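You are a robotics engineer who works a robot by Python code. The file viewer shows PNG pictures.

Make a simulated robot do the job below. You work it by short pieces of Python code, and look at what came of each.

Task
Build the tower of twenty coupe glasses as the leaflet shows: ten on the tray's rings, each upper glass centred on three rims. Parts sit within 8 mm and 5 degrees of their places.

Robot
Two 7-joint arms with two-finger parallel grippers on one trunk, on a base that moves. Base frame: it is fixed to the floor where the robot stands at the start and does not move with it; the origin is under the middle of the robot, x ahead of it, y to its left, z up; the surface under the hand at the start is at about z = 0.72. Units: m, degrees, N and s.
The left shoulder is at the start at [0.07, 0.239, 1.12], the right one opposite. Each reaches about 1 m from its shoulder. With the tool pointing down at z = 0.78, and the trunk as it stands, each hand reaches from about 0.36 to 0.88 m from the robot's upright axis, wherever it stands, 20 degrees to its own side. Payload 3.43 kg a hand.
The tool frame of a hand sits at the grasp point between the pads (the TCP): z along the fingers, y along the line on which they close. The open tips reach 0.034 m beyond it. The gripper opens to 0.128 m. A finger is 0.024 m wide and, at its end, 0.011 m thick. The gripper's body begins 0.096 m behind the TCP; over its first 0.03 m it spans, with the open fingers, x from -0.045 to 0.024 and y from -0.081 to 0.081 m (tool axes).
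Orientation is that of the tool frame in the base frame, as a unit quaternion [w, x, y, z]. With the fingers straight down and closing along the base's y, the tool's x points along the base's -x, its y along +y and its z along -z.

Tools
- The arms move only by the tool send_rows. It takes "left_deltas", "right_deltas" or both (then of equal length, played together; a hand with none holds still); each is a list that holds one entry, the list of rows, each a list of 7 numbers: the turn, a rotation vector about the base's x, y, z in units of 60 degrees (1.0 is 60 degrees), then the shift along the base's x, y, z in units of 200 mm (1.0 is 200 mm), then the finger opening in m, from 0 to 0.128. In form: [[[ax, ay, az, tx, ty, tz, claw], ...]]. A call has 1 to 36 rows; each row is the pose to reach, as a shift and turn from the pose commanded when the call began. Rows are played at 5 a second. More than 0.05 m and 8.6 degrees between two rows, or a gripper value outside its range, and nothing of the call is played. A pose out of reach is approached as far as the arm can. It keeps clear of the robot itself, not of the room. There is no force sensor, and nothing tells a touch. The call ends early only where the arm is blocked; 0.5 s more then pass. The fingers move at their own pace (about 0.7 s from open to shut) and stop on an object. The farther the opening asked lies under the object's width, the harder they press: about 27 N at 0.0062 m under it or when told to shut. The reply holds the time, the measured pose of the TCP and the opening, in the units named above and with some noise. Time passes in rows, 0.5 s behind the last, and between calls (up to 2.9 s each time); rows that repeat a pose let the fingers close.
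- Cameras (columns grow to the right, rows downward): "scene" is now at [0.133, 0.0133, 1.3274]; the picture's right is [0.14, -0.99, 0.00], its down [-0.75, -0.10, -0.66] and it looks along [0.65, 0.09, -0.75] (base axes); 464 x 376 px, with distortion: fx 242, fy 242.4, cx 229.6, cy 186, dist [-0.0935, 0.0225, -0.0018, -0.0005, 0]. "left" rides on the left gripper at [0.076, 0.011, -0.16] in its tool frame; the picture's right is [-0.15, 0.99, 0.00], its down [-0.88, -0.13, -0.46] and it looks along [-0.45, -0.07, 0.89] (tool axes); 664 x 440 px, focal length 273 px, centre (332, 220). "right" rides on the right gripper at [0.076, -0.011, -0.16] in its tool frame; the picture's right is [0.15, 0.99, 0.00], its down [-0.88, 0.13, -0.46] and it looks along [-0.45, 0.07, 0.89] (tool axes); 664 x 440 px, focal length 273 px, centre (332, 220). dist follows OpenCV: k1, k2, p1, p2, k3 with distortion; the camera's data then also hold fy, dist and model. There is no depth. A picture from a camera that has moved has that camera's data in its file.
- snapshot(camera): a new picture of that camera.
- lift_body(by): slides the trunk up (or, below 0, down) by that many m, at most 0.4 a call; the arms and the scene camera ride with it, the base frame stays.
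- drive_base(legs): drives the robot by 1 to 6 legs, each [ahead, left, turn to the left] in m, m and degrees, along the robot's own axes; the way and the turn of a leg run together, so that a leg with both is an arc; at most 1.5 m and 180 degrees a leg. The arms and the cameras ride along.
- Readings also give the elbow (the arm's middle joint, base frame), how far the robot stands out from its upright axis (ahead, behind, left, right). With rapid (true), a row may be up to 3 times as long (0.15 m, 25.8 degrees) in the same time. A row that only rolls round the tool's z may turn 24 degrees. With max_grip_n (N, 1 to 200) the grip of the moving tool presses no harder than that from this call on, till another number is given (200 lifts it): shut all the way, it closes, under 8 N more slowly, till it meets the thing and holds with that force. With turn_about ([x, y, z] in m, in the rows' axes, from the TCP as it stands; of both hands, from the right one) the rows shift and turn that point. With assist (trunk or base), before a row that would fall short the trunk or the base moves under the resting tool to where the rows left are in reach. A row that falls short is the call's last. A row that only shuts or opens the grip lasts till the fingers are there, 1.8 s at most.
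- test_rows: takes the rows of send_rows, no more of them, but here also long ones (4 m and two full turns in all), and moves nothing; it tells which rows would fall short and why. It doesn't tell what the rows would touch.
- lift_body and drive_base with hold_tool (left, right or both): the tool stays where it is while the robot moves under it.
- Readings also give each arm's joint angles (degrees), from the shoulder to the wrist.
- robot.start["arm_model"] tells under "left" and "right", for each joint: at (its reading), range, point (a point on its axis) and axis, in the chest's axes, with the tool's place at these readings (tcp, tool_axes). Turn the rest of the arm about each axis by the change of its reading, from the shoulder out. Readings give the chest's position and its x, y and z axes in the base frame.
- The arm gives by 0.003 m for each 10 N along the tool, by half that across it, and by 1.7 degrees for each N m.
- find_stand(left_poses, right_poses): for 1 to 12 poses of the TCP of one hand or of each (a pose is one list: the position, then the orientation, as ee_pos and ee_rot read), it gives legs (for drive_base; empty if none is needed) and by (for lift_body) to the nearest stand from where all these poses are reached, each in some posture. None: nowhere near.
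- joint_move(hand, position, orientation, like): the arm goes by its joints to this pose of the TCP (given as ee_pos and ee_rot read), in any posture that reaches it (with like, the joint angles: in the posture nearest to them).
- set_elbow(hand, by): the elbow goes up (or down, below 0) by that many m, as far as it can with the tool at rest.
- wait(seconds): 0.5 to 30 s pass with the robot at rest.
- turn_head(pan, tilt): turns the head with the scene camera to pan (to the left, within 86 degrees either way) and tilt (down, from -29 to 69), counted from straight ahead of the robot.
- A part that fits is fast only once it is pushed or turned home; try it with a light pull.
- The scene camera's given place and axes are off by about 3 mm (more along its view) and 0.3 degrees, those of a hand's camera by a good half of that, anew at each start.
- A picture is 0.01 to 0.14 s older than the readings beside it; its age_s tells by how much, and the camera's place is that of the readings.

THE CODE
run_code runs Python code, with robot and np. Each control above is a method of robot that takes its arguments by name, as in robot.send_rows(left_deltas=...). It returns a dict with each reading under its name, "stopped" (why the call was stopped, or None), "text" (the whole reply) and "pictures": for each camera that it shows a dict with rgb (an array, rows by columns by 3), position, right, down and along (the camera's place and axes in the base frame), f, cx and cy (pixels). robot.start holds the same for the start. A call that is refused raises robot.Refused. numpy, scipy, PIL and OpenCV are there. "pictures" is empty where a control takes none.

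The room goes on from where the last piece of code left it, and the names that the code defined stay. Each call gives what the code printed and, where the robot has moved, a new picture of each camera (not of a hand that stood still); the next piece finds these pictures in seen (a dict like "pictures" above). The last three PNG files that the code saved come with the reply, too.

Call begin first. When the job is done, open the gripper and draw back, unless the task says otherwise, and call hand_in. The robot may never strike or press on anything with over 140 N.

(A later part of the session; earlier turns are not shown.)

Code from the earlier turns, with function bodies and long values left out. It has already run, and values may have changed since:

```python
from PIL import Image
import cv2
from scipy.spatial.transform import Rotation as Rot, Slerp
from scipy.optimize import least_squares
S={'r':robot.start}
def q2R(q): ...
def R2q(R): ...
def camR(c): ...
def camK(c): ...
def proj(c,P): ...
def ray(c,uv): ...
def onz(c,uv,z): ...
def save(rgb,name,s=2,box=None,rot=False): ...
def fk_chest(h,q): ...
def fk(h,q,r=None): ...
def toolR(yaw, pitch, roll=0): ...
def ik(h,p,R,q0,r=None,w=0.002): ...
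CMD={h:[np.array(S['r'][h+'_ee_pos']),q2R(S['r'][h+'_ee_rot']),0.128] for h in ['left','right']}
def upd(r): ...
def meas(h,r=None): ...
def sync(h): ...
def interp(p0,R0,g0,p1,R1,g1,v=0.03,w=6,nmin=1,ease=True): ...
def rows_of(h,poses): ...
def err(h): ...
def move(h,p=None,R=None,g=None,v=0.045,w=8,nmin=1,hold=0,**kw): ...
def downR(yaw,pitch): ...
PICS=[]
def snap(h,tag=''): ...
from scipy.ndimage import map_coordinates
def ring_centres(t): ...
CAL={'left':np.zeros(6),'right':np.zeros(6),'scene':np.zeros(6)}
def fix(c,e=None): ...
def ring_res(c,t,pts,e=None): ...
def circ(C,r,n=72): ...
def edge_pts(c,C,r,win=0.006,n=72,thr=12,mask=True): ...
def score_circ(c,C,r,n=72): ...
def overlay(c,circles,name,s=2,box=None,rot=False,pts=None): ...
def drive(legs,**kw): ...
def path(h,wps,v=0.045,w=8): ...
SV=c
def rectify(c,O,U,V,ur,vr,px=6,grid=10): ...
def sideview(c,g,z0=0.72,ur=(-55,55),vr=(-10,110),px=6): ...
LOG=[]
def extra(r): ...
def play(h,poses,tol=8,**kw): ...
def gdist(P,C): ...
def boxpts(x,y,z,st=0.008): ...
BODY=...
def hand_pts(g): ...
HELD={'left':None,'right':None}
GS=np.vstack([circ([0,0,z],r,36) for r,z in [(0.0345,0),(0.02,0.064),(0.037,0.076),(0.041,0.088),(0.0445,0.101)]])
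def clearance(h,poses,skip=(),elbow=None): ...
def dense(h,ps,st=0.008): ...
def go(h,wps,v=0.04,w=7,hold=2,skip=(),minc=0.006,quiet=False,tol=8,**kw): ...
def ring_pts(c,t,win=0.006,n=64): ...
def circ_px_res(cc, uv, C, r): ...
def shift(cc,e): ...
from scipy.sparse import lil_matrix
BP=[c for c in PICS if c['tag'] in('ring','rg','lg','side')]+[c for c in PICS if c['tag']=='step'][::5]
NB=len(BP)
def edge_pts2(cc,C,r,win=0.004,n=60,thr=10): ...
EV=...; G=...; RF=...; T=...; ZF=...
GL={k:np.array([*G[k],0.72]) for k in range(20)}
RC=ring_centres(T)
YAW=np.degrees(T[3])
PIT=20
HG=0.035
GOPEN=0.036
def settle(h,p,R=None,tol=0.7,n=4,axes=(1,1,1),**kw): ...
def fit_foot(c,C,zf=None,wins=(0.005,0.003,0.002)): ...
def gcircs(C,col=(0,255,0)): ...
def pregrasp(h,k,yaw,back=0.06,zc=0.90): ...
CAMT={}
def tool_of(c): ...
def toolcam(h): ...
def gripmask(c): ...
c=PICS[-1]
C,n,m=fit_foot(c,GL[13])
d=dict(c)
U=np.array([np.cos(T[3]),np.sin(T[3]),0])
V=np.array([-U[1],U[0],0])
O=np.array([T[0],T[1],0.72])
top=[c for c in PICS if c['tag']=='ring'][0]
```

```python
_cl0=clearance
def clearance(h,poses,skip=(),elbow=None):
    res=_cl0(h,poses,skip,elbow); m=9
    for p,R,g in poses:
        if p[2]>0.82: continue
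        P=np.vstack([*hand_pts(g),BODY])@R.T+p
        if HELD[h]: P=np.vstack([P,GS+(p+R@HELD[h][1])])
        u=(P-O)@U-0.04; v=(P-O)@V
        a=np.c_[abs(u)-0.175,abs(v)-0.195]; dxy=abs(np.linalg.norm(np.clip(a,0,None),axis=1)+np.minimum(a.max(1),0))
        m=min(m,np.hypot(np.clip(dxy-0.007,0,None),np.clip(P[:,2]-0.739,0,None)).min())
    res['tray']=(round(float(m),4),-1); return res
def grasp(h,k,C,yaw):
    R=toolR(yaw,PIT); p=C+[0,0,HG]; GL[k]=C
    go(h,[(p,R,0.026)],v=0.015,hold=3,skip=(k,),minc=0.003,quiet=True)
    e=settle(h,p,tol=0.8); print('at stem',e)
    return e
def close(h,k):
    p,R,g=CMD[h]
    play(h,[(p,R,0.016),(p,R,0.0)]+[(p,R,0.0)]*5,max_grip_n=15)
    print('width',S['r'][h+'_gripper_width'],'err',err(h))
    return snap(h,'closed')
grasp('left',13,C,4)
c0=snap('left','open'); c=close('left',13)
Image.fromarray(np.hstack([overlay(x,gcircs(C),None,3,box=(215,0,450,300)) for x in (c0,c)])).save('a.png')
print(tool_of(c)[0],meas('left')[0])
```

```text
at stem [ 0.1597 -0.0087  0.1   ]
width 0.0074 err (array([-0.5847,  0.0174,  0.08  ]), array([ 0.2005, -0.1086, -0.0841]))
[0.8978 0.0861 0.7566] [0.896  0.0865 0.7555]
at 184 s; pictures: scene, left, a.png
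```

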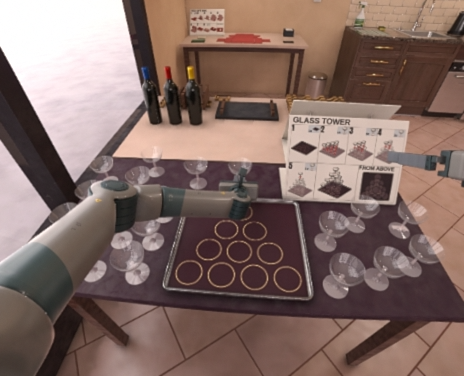

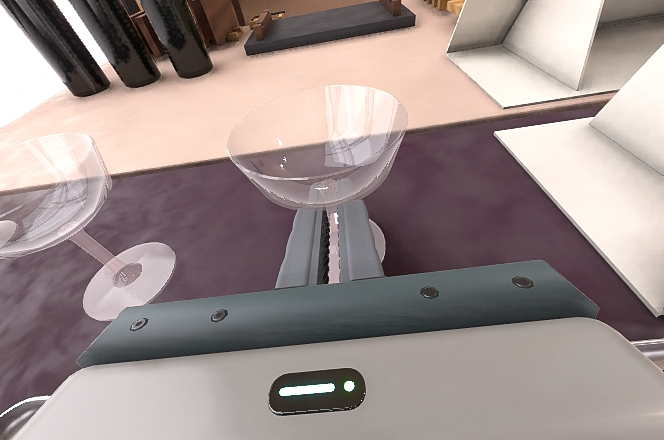

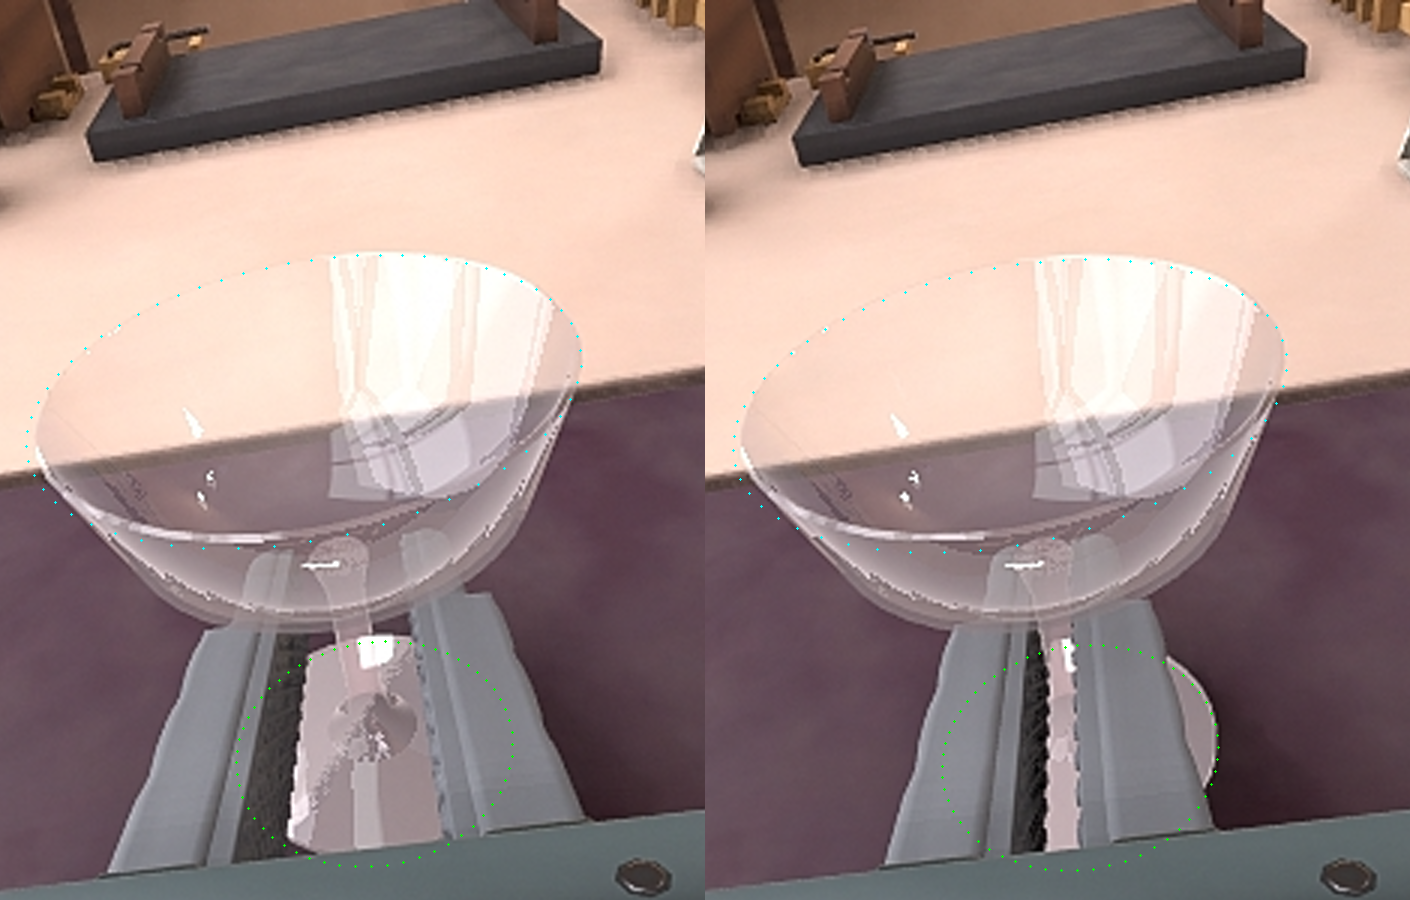

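```python
print(tool_of(c0)[0],meas('left',c0['rd'])[0])
for i in range(4):
    a=snap('left'); b=snap('left'); upd(robot.wait(seconds=0.5)); print(tool_of(a)[0],tool_of(b)[0],meas('left')[0],S['r']['left_joint angles'], S['r']['chest position'])
for i in range(3):
    play('left',[tuple(CMD['left'])]); a=snap('left'); print(tool_of(a)[0],meas('left')[0],S['r']['left_joint angles'])
for c in PICS:
    if c['tag']=='step': print((tool_of(c)[0]-meas('left',c['rd'])[0])*1000)
```

```text
[0.8973 0.086  0.756 ] [0.8965 0.0864 0.7551]
[0.8978 0.0861 0.7566] [0.8978 0.0861 0.7566] [0.896  0.0865 0.7555] [68.1, 15.8, -101.8, 72.8, -5.3, -61.1, -74.6] [0.0493, -0.0, 1.137]
[0.8978 0.0861 0.7566] [0.8978 0.0861 0.7566] [0.896  0.0865 0.7555] [68.1, 15.8, -101.8, 72.8, -5.3, -61.1, -74.6] [0.0493, -0.0, 1.137]
[0.8978 0.0861 0.7566] [0.8978 0.0861 0.7566] [0.896  0.0865 0.7555] [68.1, 15.8, -101.8, 72.8, -5.3, -61.1, -74.6] [0.0493, -0.0, 1.137]
[0.8978 0.0861 0.7566] [0.8978 0.0861 0.7566] [0.896  0.0865 0.7555] [68.1, 15.8, -101.8, 72.8, -5.3, -61.1, -74.6] [0.0493, -0.0, 1.137]
[0.8978 0.0861 0.7566] [0.896  0.0865 0.7555] [68.1, 15.8, -101.8, 72.8, -5.3, -61.1, -74.6]
[0.8978 0.0861 0.7566] [0.896  0.0865 0.7555] [68.1, 15.8, -101.8, 72.8, -5.3, -61.1, -74.6]
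[0.8978 0.0861 0.7566] [0.896  0.0865 0.7555] [68.1, 15.8, -101.8, 72.8, -5.3, -61.1, -74.6]
[0.3068 0.1512 0.2249]
[0.2155 0.1391 0.2316]
[1.011  0.1585 0.1108]
[-0.429   0.1102  0.2294]
[-0.4165  0.1245  0.2438]
[-0.4172  0.2333  0.2445]
[-0.5029 -1.0139  0.0056]
[-1.0913 -0.1095 -0.5075]
[-0.2263 -0.5382 -0.5034]
[-0.1151  0.9984 -0.8915]
[ 0.2086  1.6851 -0.5006]
[ 0.1087 -1.4556 -0.4719]
[ 0.4459  0.234  -0.1498]
[0.0899 0.5153 0.0903]
at 187 s; pictures: scene
```

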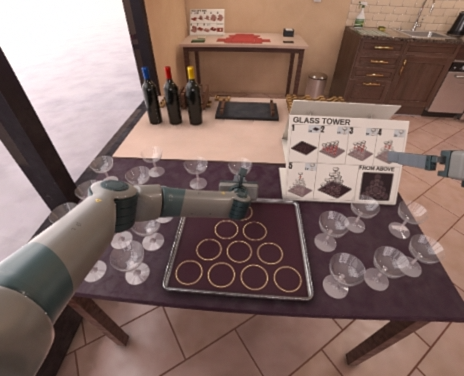

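```python
def est(h,tag='est'):
    c=snap(h,tag); p1,R1=tool_of(c); p2,R2=meas(h); p=(p1+p2)/2
    c['position']=np.array(c['position'])+(p-p1); c['tcp']=p; c['R']=R1
    if tag=='est': PICS.pop()
    return p,R1,c
def settle(h,p,R=None,tol=0.7,n=4,axes=(1,1,1),**kw):
    p=np.array(p,float); axes=np.array(axes)
    for i in range(n+1):
        pe,_,c=est(h); e=(p-pe)*axes
        if abs(e).max()*1000<=tol or i==n: break
        q=CMD[h][0]+e*(0.9 if i==0 else 0.7)
        q=np.where(axes>0,p+np.clip(q-p,-0.004,0.004),CMD[h][0])
        move(h,q,R,hold=2,**kw)
    return (pe-p)*1000
def take(h,k):
    p,R,c=est(h,'held0'); o=R.T@(GL[k]-p); print('foot in tool',o*1000); o[1]=0
    HELD[h]=(k,o,R.T@np.array([0,0,1.])); del GL[k]; return c
def held_circs(h,c):
    f=c['tcp']+c['R']@HELD[h][1]; ax=c['R']@HELD[h][2]
    return [(f+ax*0.0009,RF,(0,255,0)),(f+ax*0.1,0.044,(0,255,255))]
h='left'; c0=take(h,13); p0=CMD[h][0].copy()
move(h,p0+[0,0,0.012],v=0.005)
go(h,[(p0+[0,0,0.06],CMD[h][1])],v=0.02,minc=0.004)
def target_tcp(h,F,R): return np.array(F)-R@HELD[h][1]
R=toolR(4,PIT); F=np.r_[RC[0][:2],0.725]
go(h,[(target_tcp(h,F+[0,0,0.06],R),R),(target_tcp(h,F+[0,0,0.012],R),R)],v=0.025)
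print(settle(h,target_tcp(h,F+[0,0,0.012],R)))
p,Rm,c=est(h,'hover')
Image.fromarray(np.hstack([overlay(x,held_circs(h,x),None,3,box=(215,50,450,300)) for x in (c0,c)])).save('a.png')
print(S['r']['left_gripper_width'],Rm@HELD[h][2])
```

```text
foot in tool [-34.0749  -0.0796  11.7768]
clear {'table': (0.032, -1), 'body': (0.068, 12), 'arm': (0.166, 8), 'finger': (0.1026, 12), 'glass': (0.0776, 12), 'tray': (0.0273, -1)}
clear {'table': (0.0301, -1), 'body': (0.0818, 12), 'arm': (0.1774, 8), 'finger': (0.103, 12), 'glass': (0.09, 12), 'tray': (0.0143, -1)}
[-0.5668  0.1246  0.5385]
0.0074 [ 0.0023 -0.0029  1.    ]
at 193 s; pictures: scene, left, a.png
```

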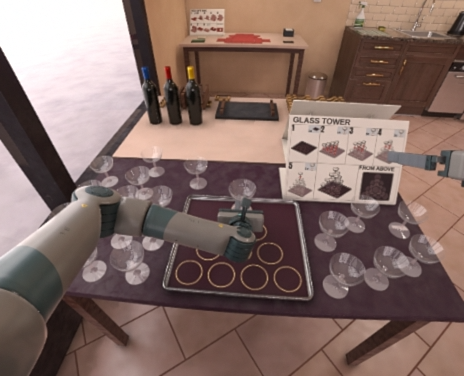

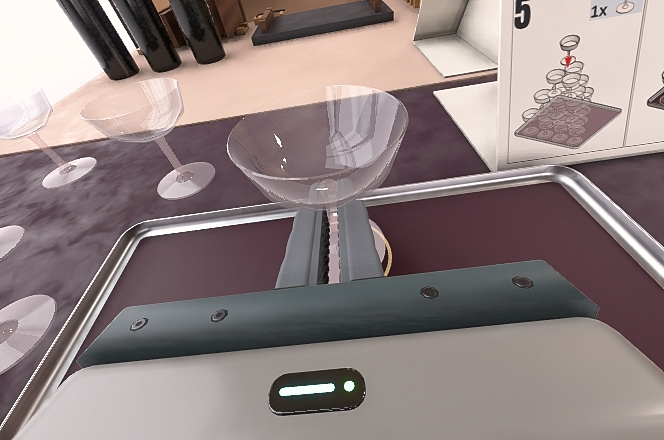

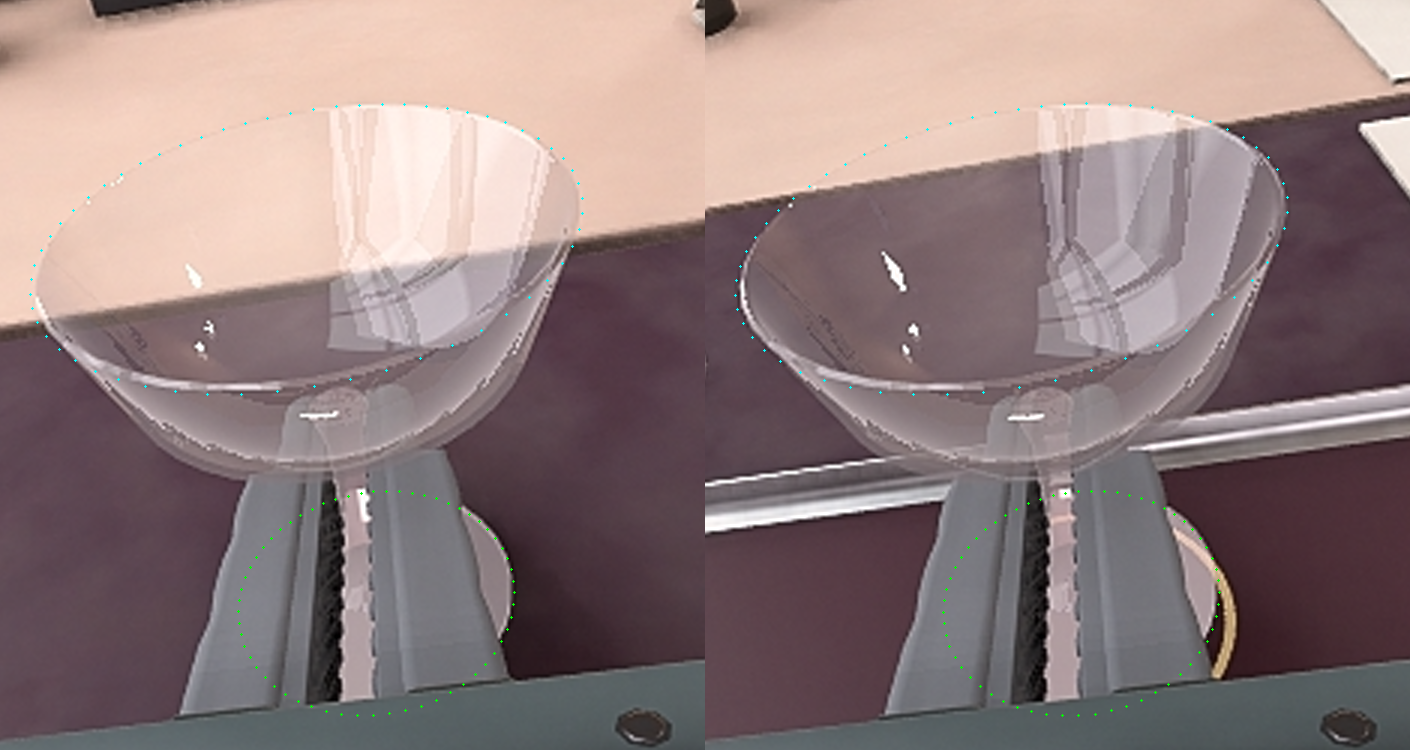

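```python
go(h,[(CMD[h][0]-[0,0,0.009],R)],v=0.004,skip=(),quiet=True)
print(settle(h,target_tcp(h,F+[0,0,0.003],R),tol=0.6))
ref=snap(h,'ref'); SEQ=[ref]
def inhand_shift(a,b,box):
    x0,y0,x1,y1=box; A=a['rgb'][y0:y1,x0:x1].astype(np.float32).mean(2); B=b['rgb'][y0:y1,x0:x1].astype(np.float32).mean(2)
    A=cv2.GaussianBlur(A,(0,0),1.0);B=cv2.GaussianBlur(B,(0,0),1.0); gy,gx=np.gradient((A+B)/2)
    M=np.c_[gx.ravel(),gy.ravel(),np.ones(A.size),A.ravel()]; return np.linalg.lstsq(M,(A-B).ravel(),rcond=None)[0][:2]
for i in range(4):
    move(h,CMD[h][0]-[0,0,0.001],hold=2); p,Rm,c=est(h,'low'); SEQ.append(c)
    print('cmd foot z',((CMD[h][0]+R@HELD[h][1])-F)*1000,'est',((p+Rm@HELD[h][1])-F)*1000,err(h)[1].round(2),inhand_shift(ref,c,(255,168,300,200)))
```

```text
[-0.4341 -0.4392 -0.0502]
cmd foot z [-0.848  -0.9334  1.8289] est [-0.9806 -1.6188  1.67  ] [ 0.19  0.05 -0.09] [-0.542  -0.2628]
cmd foot z [-0.848  -0.9334  0.8289] est [-1.1655 -0.9026  1.7359] [ 0.11 -0.11 -0.15] [-0.8287 -0.4   ]
cmd foot z [-0.848  -0.9334 -0.1711] est [-1.1792 -0.9352  1.6402] [ 0.11 -0.11 -0.15] [-0.76  -0.344]
cmd foot z [-0.848  -0.9334 -1.1711] est [-1.2585 -0.9633  1.655 ] [ 0.11 -0.11 -0.15] [-0.7968 -0.3285]
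at 198 s; pictures: scene, left
```

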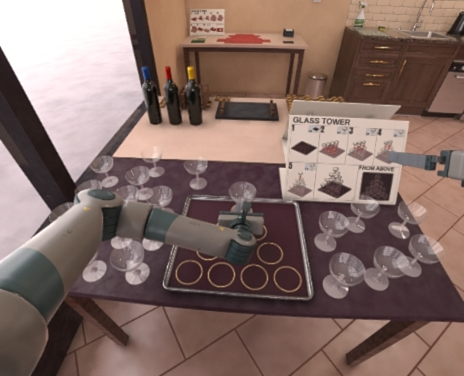

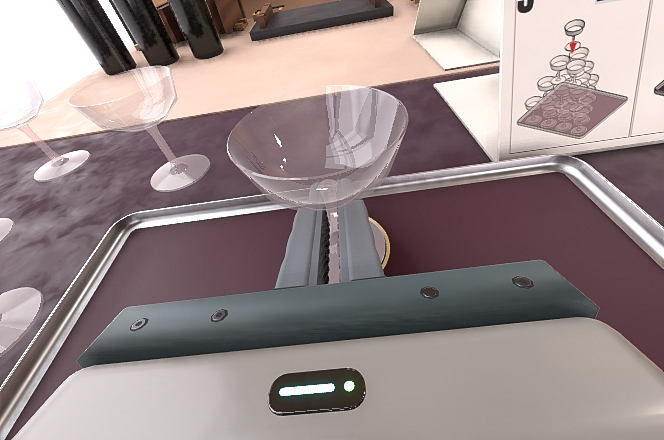

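```python
move(h,CMD[h][0]+[0,0,0.0022],hold=2); p,Rm,c=est(h); print(((p+Rm@HELD[h][1])-F)*1000)
def release(h,F,yaw,back=0.06,gw=0.03):
    p,R,_=CMD[h]; k=HELD[h][0]
    play(h,[(p,R,0.006),(p,R,0.010),(p,R,0.014),(p,R,0.020),(p,R,0.026),(p,R,0.026)])
    print('open',S['r'][h+'_gripper_width'])
    if S['r'][h+'_gripper_width']<0.02: play(h,[(p,R,0.026)]*3)
    assert S['r'][h+'_gripper_width']>0.02
    HELD[h]=None; GL[k]=np.array(F); d=np.array([np.cos(np.radians(yaw)),np.sin(np.radians(yaw)),0])
    go(h,[(p-d*0.045+[0,0,0.006],R,0.026)],v=0.012,hold=0,minc=0.003,quiet=True)
    go(h,[(p-d*0.09+[0,0,0.03],R,0.056)],v=0.025,hold=3,minc=0.003,quiet=True)
    return est(h,'after')[2]
F[2]=0.726
c=release(h,F,4)
C,n,m=fit_foot(c,F,wins=(0.002,0.0015)); print((C-F)*1000,n,m)
overlay(c,gcircs(F),'a.png',4,box=(215,50,450,250))
```

```text
[-1.5182 -0.9263  1.6719]
open 0.0258
[ 1.6593 -1.0196  0.    ] 61 0.3780343847956761
at 204 s; pictures: scene, left, a.png
```

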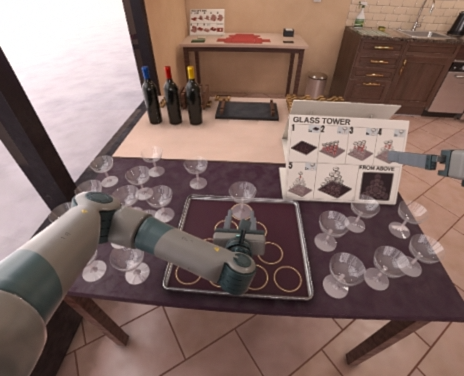

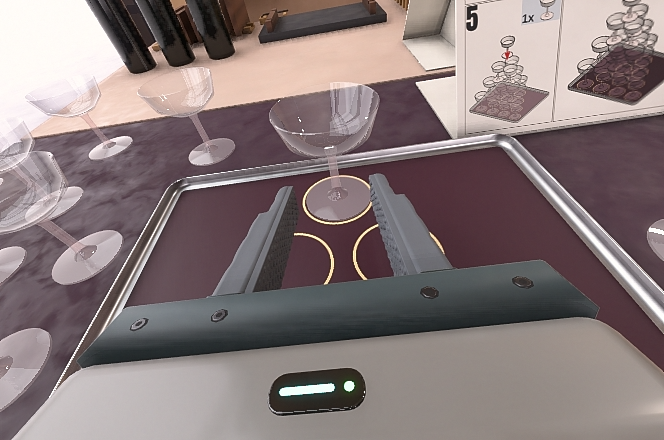

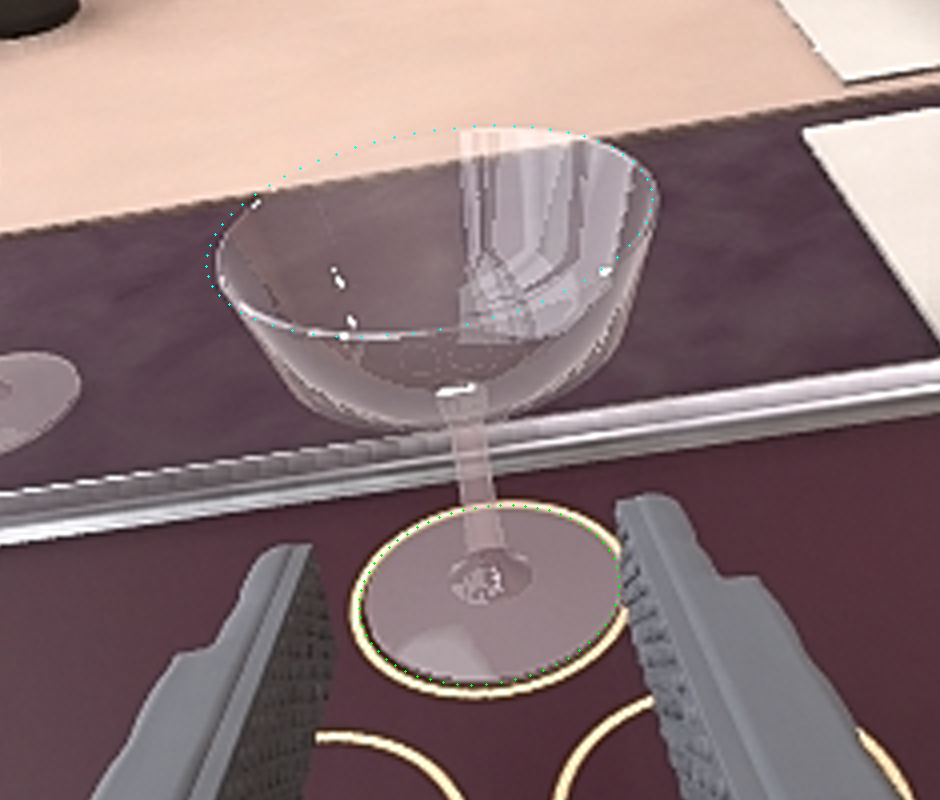

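```python
GOPEN=0.058; ZT=0.7262; HH=0.100
def dvec(yaw): return np.array([np.cos(np.radians(yaw)),np.sin(np.radians(yaw)),0])
def rise(h,z):
    p,R,g=CMD[h]
    if p[2]<z-0.002: go(h,[(np.r_[p[:2],z],R)],quiet=True,hold=0,minc=0.005)
def pick(h,k,yaw,zc=0.89):
    c,C,n,m=pregrasp(h,k,yaw,zc=zc)
    assert C is not None and n>40 and np.linalg.norm(C-GL[k])<0.004, 'foot fit'
    C=(C+GL[k])/2
    grasp(h,k,C,yaw); close(h,k)
    w=S['r'][h+'_gripper_width']; assert 0.005<w<0.0095, 'width'
    c0=take(h,k); p0=CMD[h][0].copy()
    move(h,p0+[0,0,0.012],v=0.005)
    go(h,[(np.r_[p0[:2],zc],CMD[h][1])],v=0.03,minc=0.004,quiet=True)
    c1=est(h,'lifted')[2]
    return [overlay(c,gcircs(C),None,2,box=(215,30,450,300))]+[overlay(x,held_circs(h,x),None,2,box=(215,30,450,300)) for x in (c0,c1)]
def level_R(h,yaw):
    R=toolR(yaw,PIT); a=R@HELD[h][2]; return Rot.from_rotvec(np.cross(a,[0,0,1.])).as_matrix()@R
def hover(h,F,side,yaw=4,zfoot=None,front=0.05):
    F=np.array(F,float); R=level_R(h,yaw); d=dvec(yaw); l=np.array([-d[1],d[0],0]); off=-d*0.85+l*side*0.5
    zf=zfoot or F[2]+HH+0.03; zf=max(zf,0.853)
    zt=target_tcp(h,[0,0,zf],R)[2]; rise(h,zt)
    A=target_tcp(h,np.r_[(F+off*front)[:2],zf],R)
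    go(h,[(A,R)],v=0.035,hold=0,quiet=True,minc=0.015)
    low=[(target_tcp(h,F+off*0.018+[0,0,0.04],R),R),(target_tcp(h,F+off*0.004+[0,0,0.016],R),R)]
    el=np.array(S['r'][h+'_elbow'])-[0,0,0.08]
    cl=clearance(h,dense(h,path(h,low)),elbow=el); print('place clearance',cl,'elbow',S['r'][h+'_elbow'])
    assert min(v for v,_ in cl.values())>0.005
    go(h,low,v=0.022,hold=3,quiet=True,minc=0.005)
    print('hover',settle(h,target_tcp(h,F+off*0.001+[0,0,0.010],R),tol=1.0,n=3))
    c=est(h,'hover')[2]
    return [overlay(c,held_circs(h,c),None,2,box=(215,30,450,300))]
def footpos(h):
    p,Rm,c=est(h); return p+Rm@HELD[h][1]
def setdown(h,F):
    F=np.array(F,float); R=CMD[h][1]
    move(h,CMD[h][0]+(F+[0,0,0.003]-footpos(h)),v=0.003,hold=2)
    print('3mm',settle(h,target_tcp(h,F+[0,0,0.003],R),tol=0.65,n=4))
    f=footpos(h); zc0=CMD[h][0][2]-f[2]
    move(h,CMD[h][0]-[0,0,f[2]-F[2]+0.0004],v=0.0015,hold=2)
    for i in range(3):
        f=footpos(h); press=zc0-(CMD[h][0][2]-f[2]); print(' foot',(f-F)*1000,'lag',round(press*1000,1))
        if f[2]-F[2]<0.0001 or press>0.0011: break
        move(h,CMD[h][0]-[0,0,0.0007],hold=2)
    return f
def place(h,F,side,yaw=4,**kw):
    ims=hover(h,F,side,yaw,**kw); f=setdown(h,F)
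    c=release(h,np.r_[f[:2],F[2]],yaw)
    return ims,c
def show(ims,name='a.png'): Image.fromarray(np.hstack(ims)).save(name)
def tower_circs(): return sum([gcircs(C) for k,C in GL.items() if C[2]>0.723],[])
def park(h,z=1.0):
    rise(h,z); bx=S['r']['robot x, y, heading'][0]
    go(h,[([bx+0.68,0.38 if h=='left' else -0.30,z],toolR(4,PIT))],quiet=True,hold=0)
GL[13]=np.r_[RC[0][:2]+[0,-0.001],ZT]
park('left')
drive([[-0.25,0,-0.5]])
ims=pick('right',15,4); show(ims)
```

```text
base [-0.2107, 0.0012, -0.1] None
pick clearance {'table': (0.0121, -1), 'body': (0.039, 15), 'arm': (0.1279, 15), 'finger': (0.049, 16), 'tray': (0.0214, -1)} elbow [0.1207, -0.5692, 1.0404]
foot [ 0.5173 -0.2222  0.72  ] [0.2631 0.614  0.    ] 60 0.55 elbow [0.1251, -0.5354, 0.9731] [58.4, 47.4, -100.2, 113.3, -21.5, -65.5, -76.1]
at stem [ 0.36    0.0775 -0.6032]
width 0.0077 err (array([ 1.5772, -0.1281, -2.1805]), array([-0.1274,  0.1337, -0.0265]))
foot in tool [-33.0145   0.2134  11.5912]
at 226 s; pictures: scene, right, left, a.png
```

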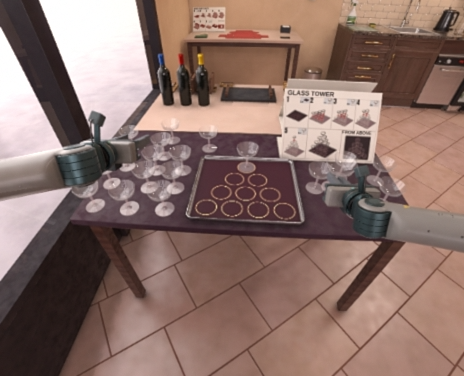

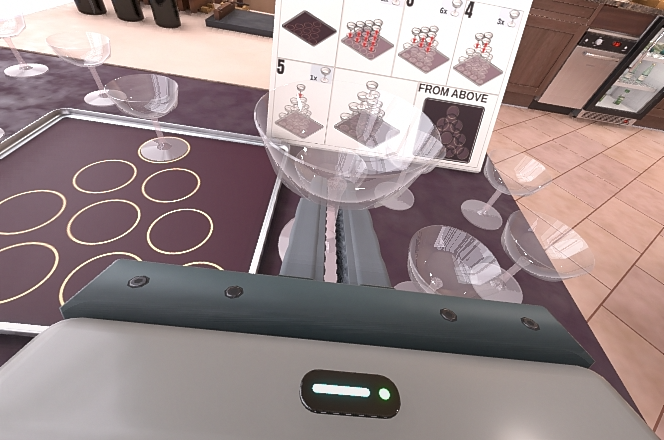

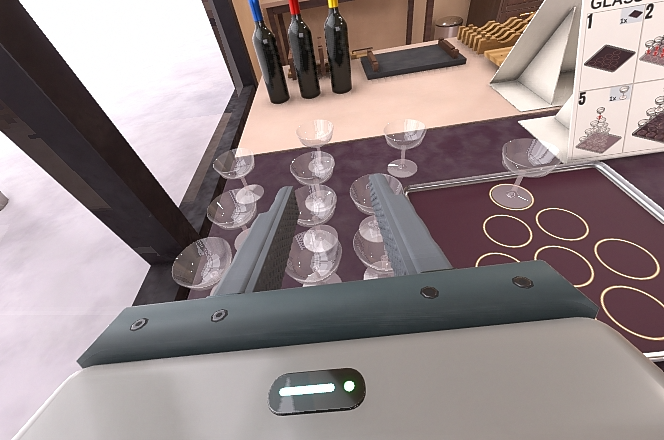

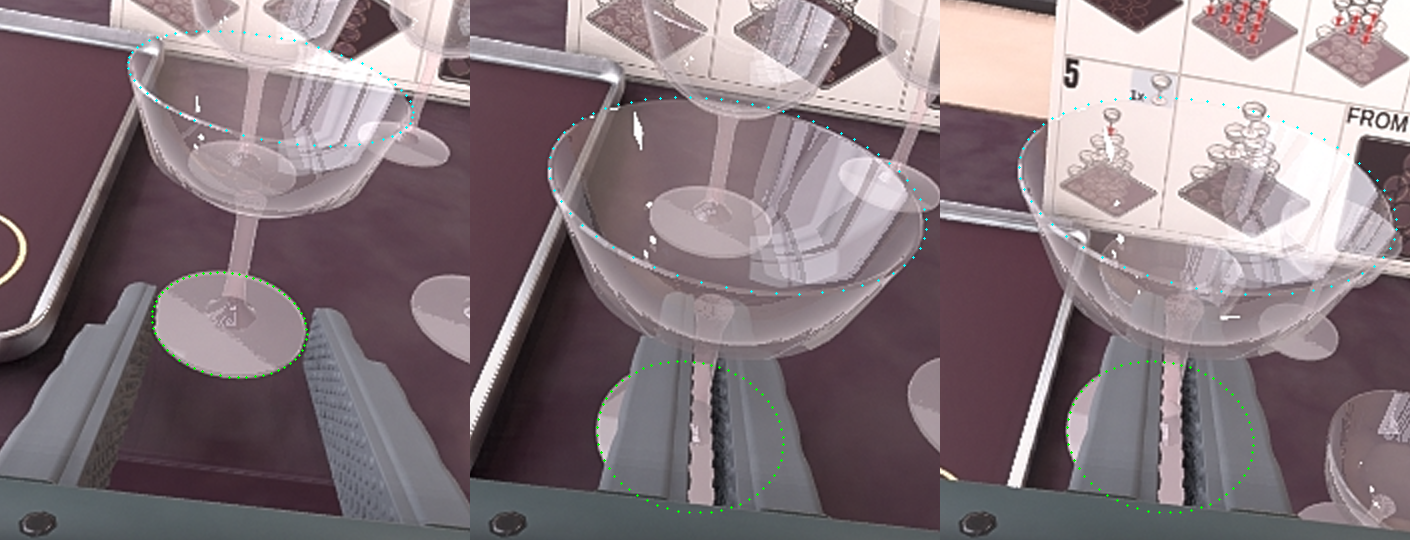

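```python
def ringF(i): return np.r_[RC[i][:2],ZT]
ims,c=place('right',ringF(2),-1)
show(ims+[overlay(c,tower_circs(),None,3,box=(180,30,480,210))])
```

```text
place clearance {'table': (0.0342, -1), 'body': (0.106, 14), 'arm': (0.1802, 16), 'finger': (0.0315, 13), 'glass': (0.0104, 13), 'tray': (0.0639, -1)} elbow [0.2687, -0.3322, 1.0379]
hover [-0.4762 -0.5664  0.1326]
3mm [ 0.2353  0.2621 -1.0943]
 foot [0.5161 0.2655 0.3969] lag 0.8
 foot [-0.023   0.2421  0.2472] lag 1.3
open 0.0254
at 244 s; pictures: scene, right, a.png
```

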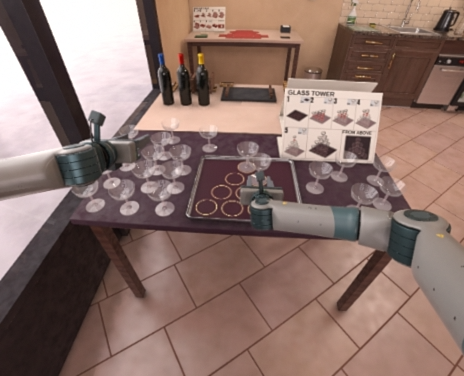

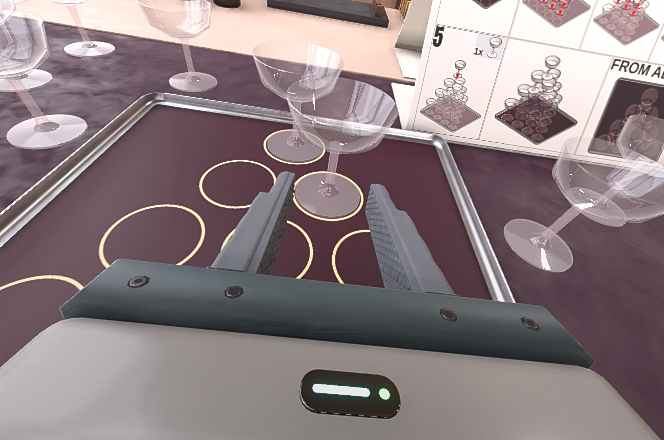

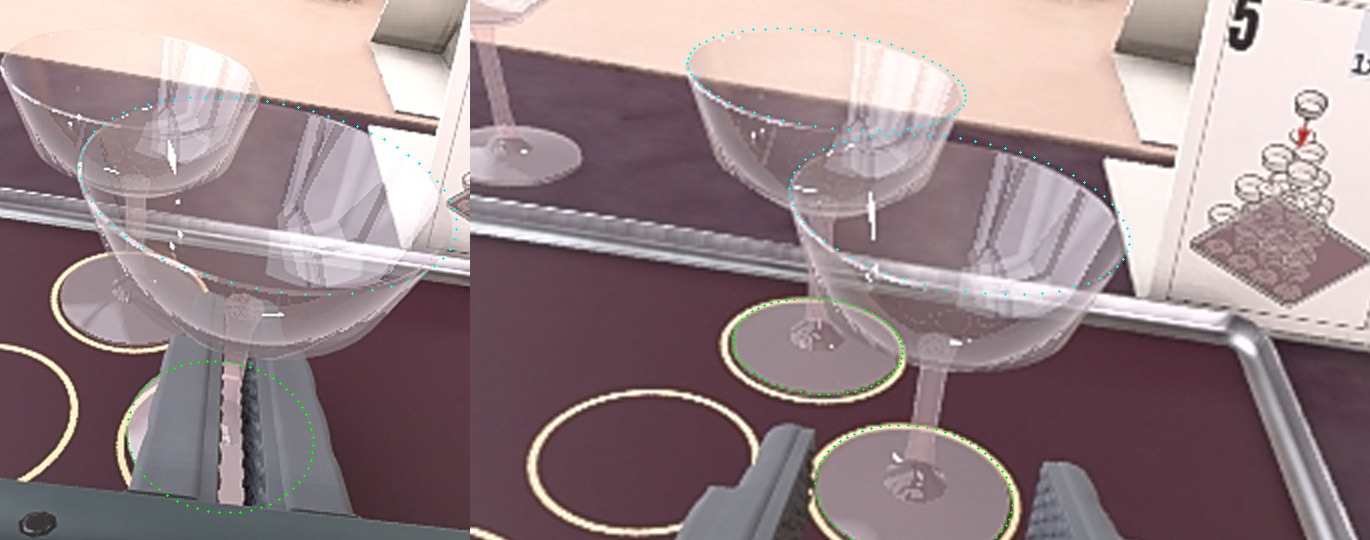

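```python
def cycle(h,k,F,side,yaw=4,**kw):
    ims=pick(h,k,yaw); i2,c=place(h,F,side,**kw)
    top=np.hstack([ims[0],ims[1],i2[0]]); bot=overlay(c,tower_circs(),None,3,box=(97,20,567,250))
    Image.fromarray(np.vstack([top,bot])).save('a.png')
park('right')
cycle('left',2,ringF(1),1)
```

```text
pick clearance {'table': (0.0121, -1), 'body': (0.039, 2), 'arm': (0.1279, 2), 'finger': (0.0513, 5), 'tray': (0.0383, -1)} elbow [0.0439, 0.6137, 1.0505]
foot [0.4774 0.3312 0.72  ] [ 0.076  -0.1235  0.    ] 46 0.3 elbow [0.0648, 0.5864, 0.9896] [54.8, 58.2, -98.9, 118.4, -24.2, -67.6, -72.2]
at stem [ 0.778  -0.0736  0.9962]
width 0.0075 err (array([ 0.313 , -0.7819, -0.2313]), array([-0.0584,  0.0421, -0.1226]))
foot in tool [-33.263   -0.8469  11.3112]
place clearance {'table': (0.0343, -1), 'body': (0.0409, 15), 'arm': (0.1508, 15), 'finger': (0.0325, 13), 'glass': (0.009, 15), 'tray': (0.0641, -1)} elbow [0.2426, 0.4027, 1.035]
hover [-0.5932  0.4733  0.4703]
3mm [0.0763 0.3294 0.0175]
 foot [-0.3527  0.5337  1.3619] lag 1.8
open 0.0257
at 279 s; pictures: scene, right, left, a.png
```

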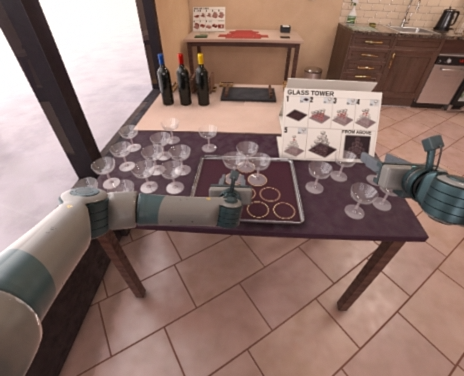

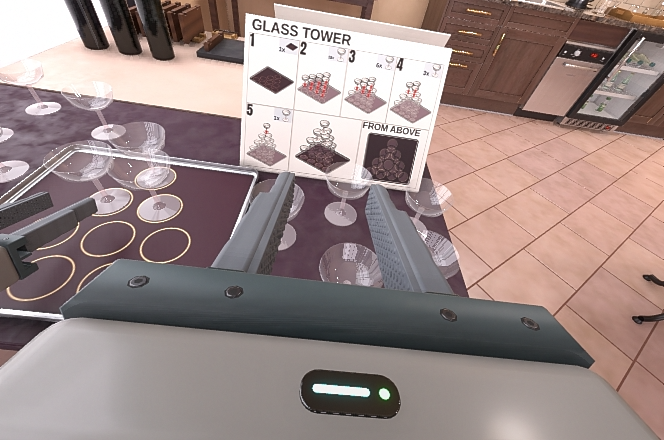

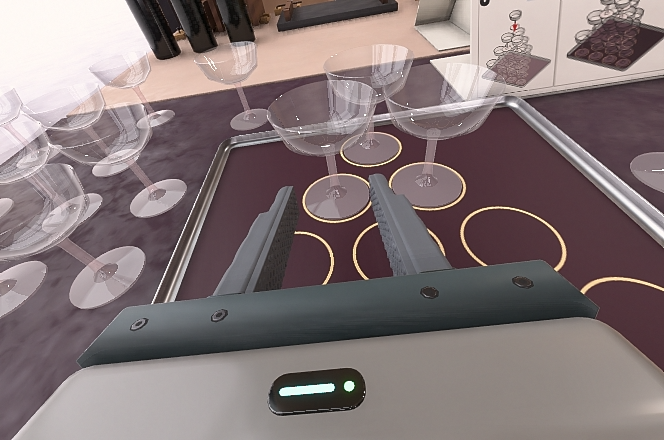

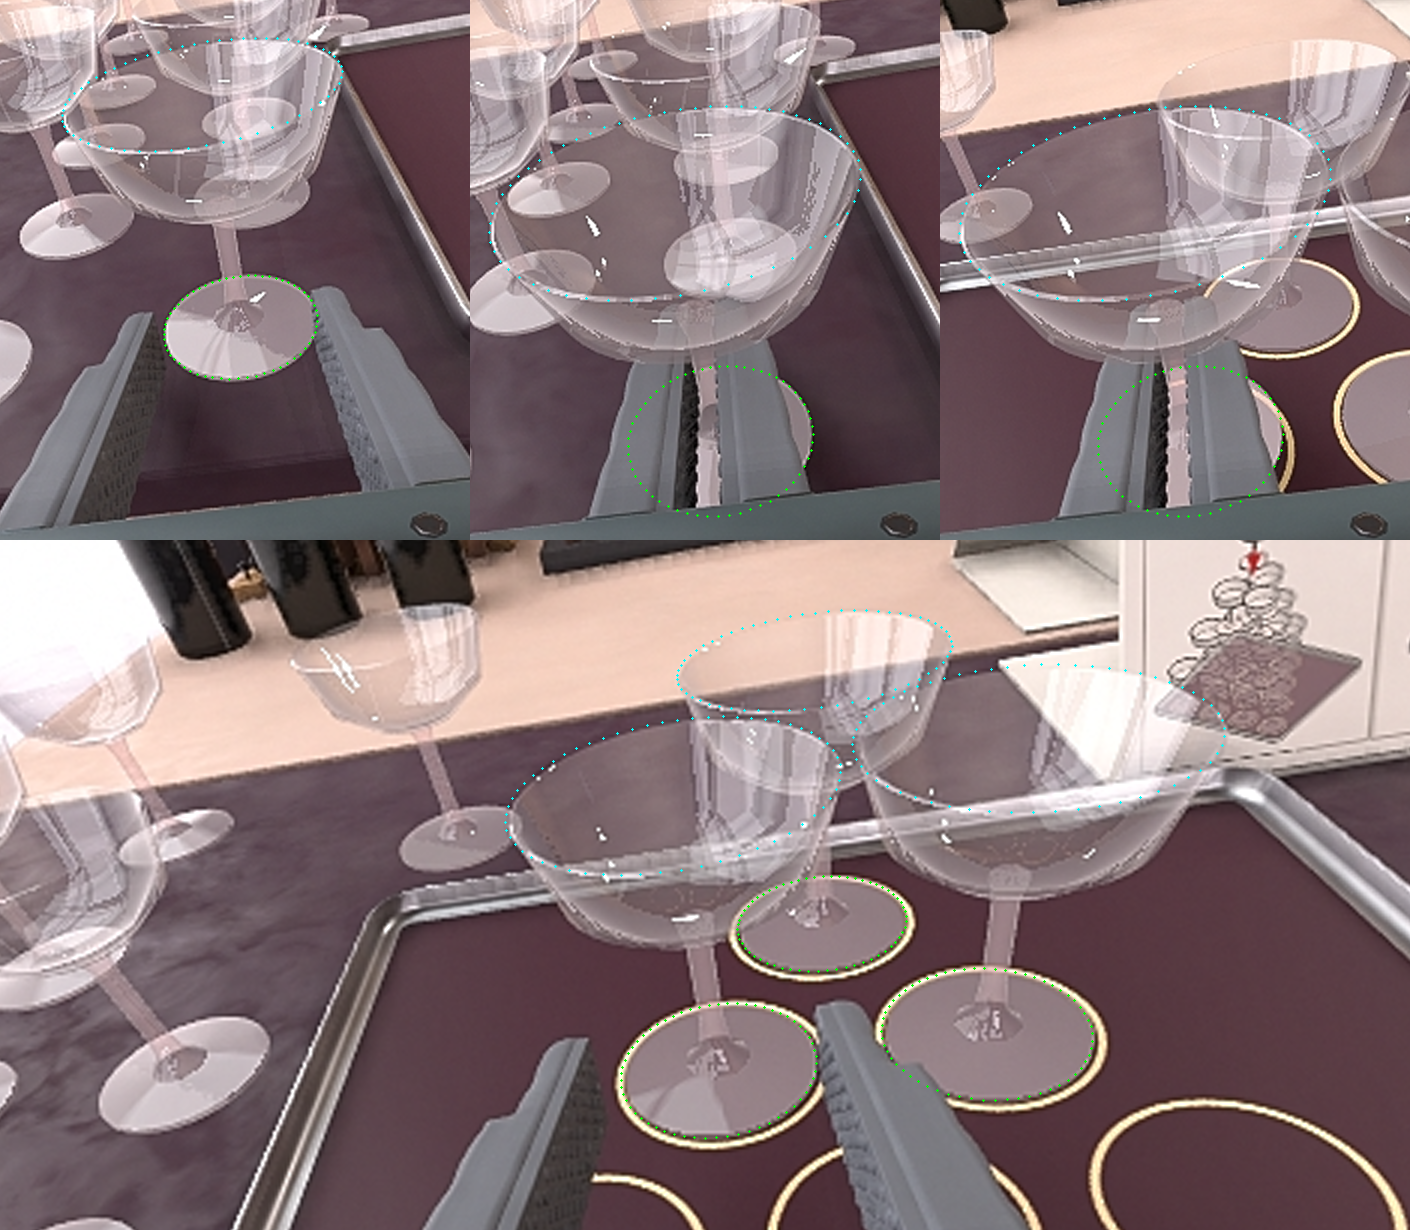

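```python
rise('left',0.89)
cycle('left',1,ringF(4),0,yaw=8)
print(max(r['stands out'][2] for r in LOG[-40:]))
```

```text
pick clearance {'table': (0.0121, -1), 'body': (0.039, 1), 'arm': (0.1279, 1), 'finger': (0.05, 4), 'tray': (0.1395, -1)} elbow [-0.0543, 0.6576, 1.0979]
foot [0.4605 0.4591 0.72  ] [-1.2122 -1.6949  0.    ] 58 0.28 elbow [0.0015, 0.6307, 1.0337] [55.3, 70.4, -100.4, 114.5, -28.5, -56.7, -63.6]
at stem [ 0.2224  0.3533 -0.0733]
width 0.0077 err (array([-0.0712,  0.9854, -0.5057]), array([-0.2843,  0.1467, -0.2108]))
foot in tool [-32.484   -0.1969  11.7425]
place clearance {'table': (0.0337, -1), 'body': (0.1202, 2), 'arm': (0.215, 2), 'finger': (0.0297, 15), 'glass': (0.01, 2), 'tray': (0.033, -1)} elbow [0.2539, 0.3618, 1.0217]
hover [-0.045  -0.7238  0.5306]
3mm [-0.2454 -0.3196  0.6244]
 foot [ 0.3525  1.0263 -0.3965] lag 0.0
open 0.0255
0.732
at 312 s; pictures: scene, left, a.png
```

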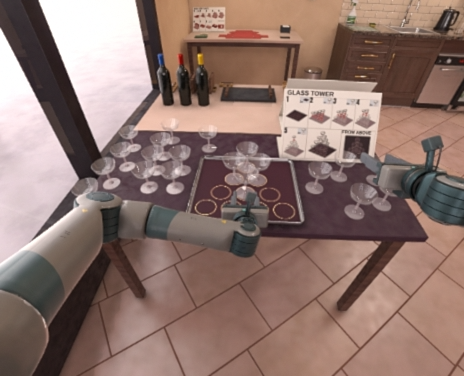

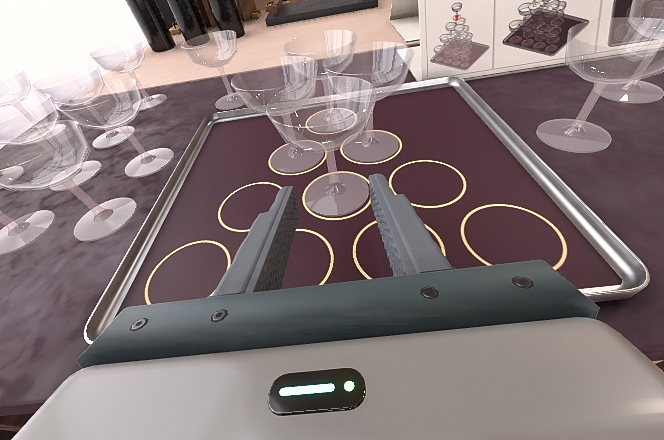

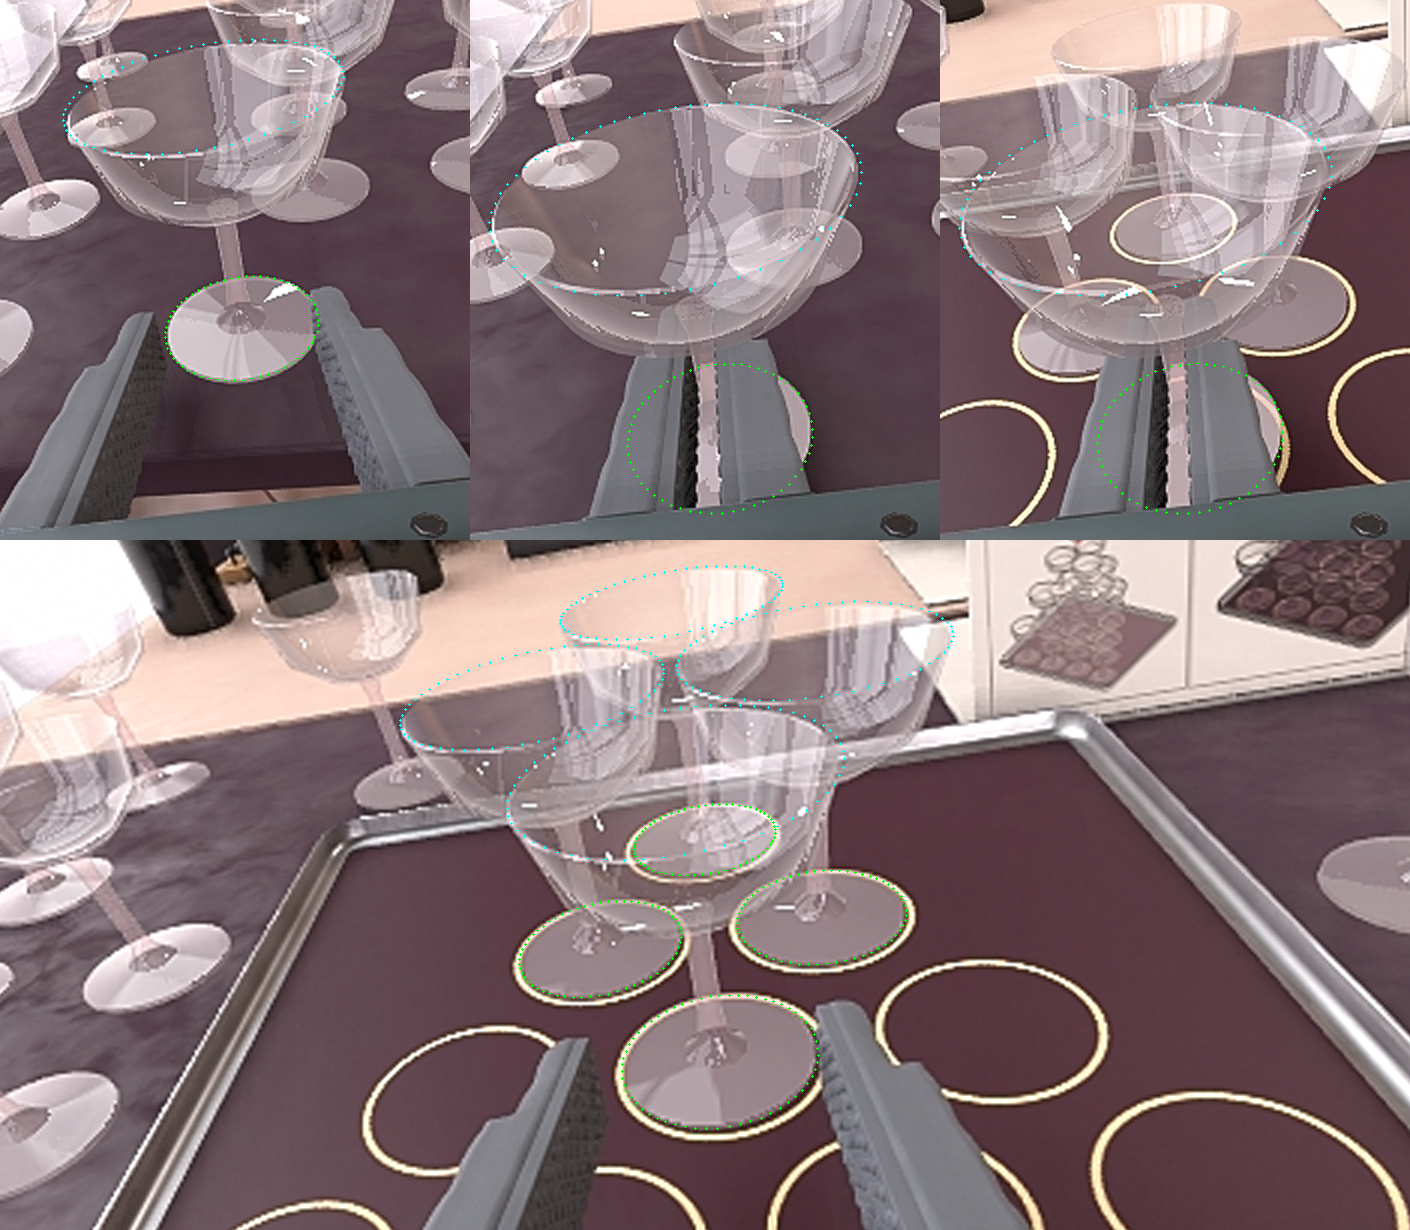

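```python
rise('left',0.89)
cycle('left',0,ringF(3),1,yaw=18)
print(max(r['stands out'][2] for r in LOG[-40:]))
```

```text
pick clearance {'table': (0.0121, -1), 'body': (0.039, 0), 'arm': (0.1279, 0), 'finger': (0.0566, 3), 'tray': (0.2475, -1)} elbow [-0.1022, 0.6663, 1.1186]
foot [0.4551 0.5954 0.72  ] [-0.1102 -0.7042  0.    ] 45 0.24 elbow [-0.0283, 0.6474, 1.0624] [60.3, 76.1, -105.6, 105.9, -27.9, -52.4, -54.6]
at stem [ 0.2447  0.1521 -0.4956]
width 0.0073 err (array([ 0.1417, -0.4029, -1.5105]), array([-0.2197,  0.1712,  0.1268]))
foot in tool [-31.9065  -1.3143  11.2833]
place clearance {'table': (0.033, -1), 'body': (0.0412, 1), 'arm': (0.1509, 1), 'finger': (0.0323, 2), 'glass': (0.0083, 1), 'tray': (0.0301, -1)} elbow [0.2154, 0.4659, 1.0486]
hover [0.6757 0.2628 0.3208]
3mm [-0.4558  0.0785  0.626 ]
 foot [0.1913 0.4055 0.958 ] lag 1.4
open 0.0263
0.74
at 347 s; pictures: scene, left, a.png
```

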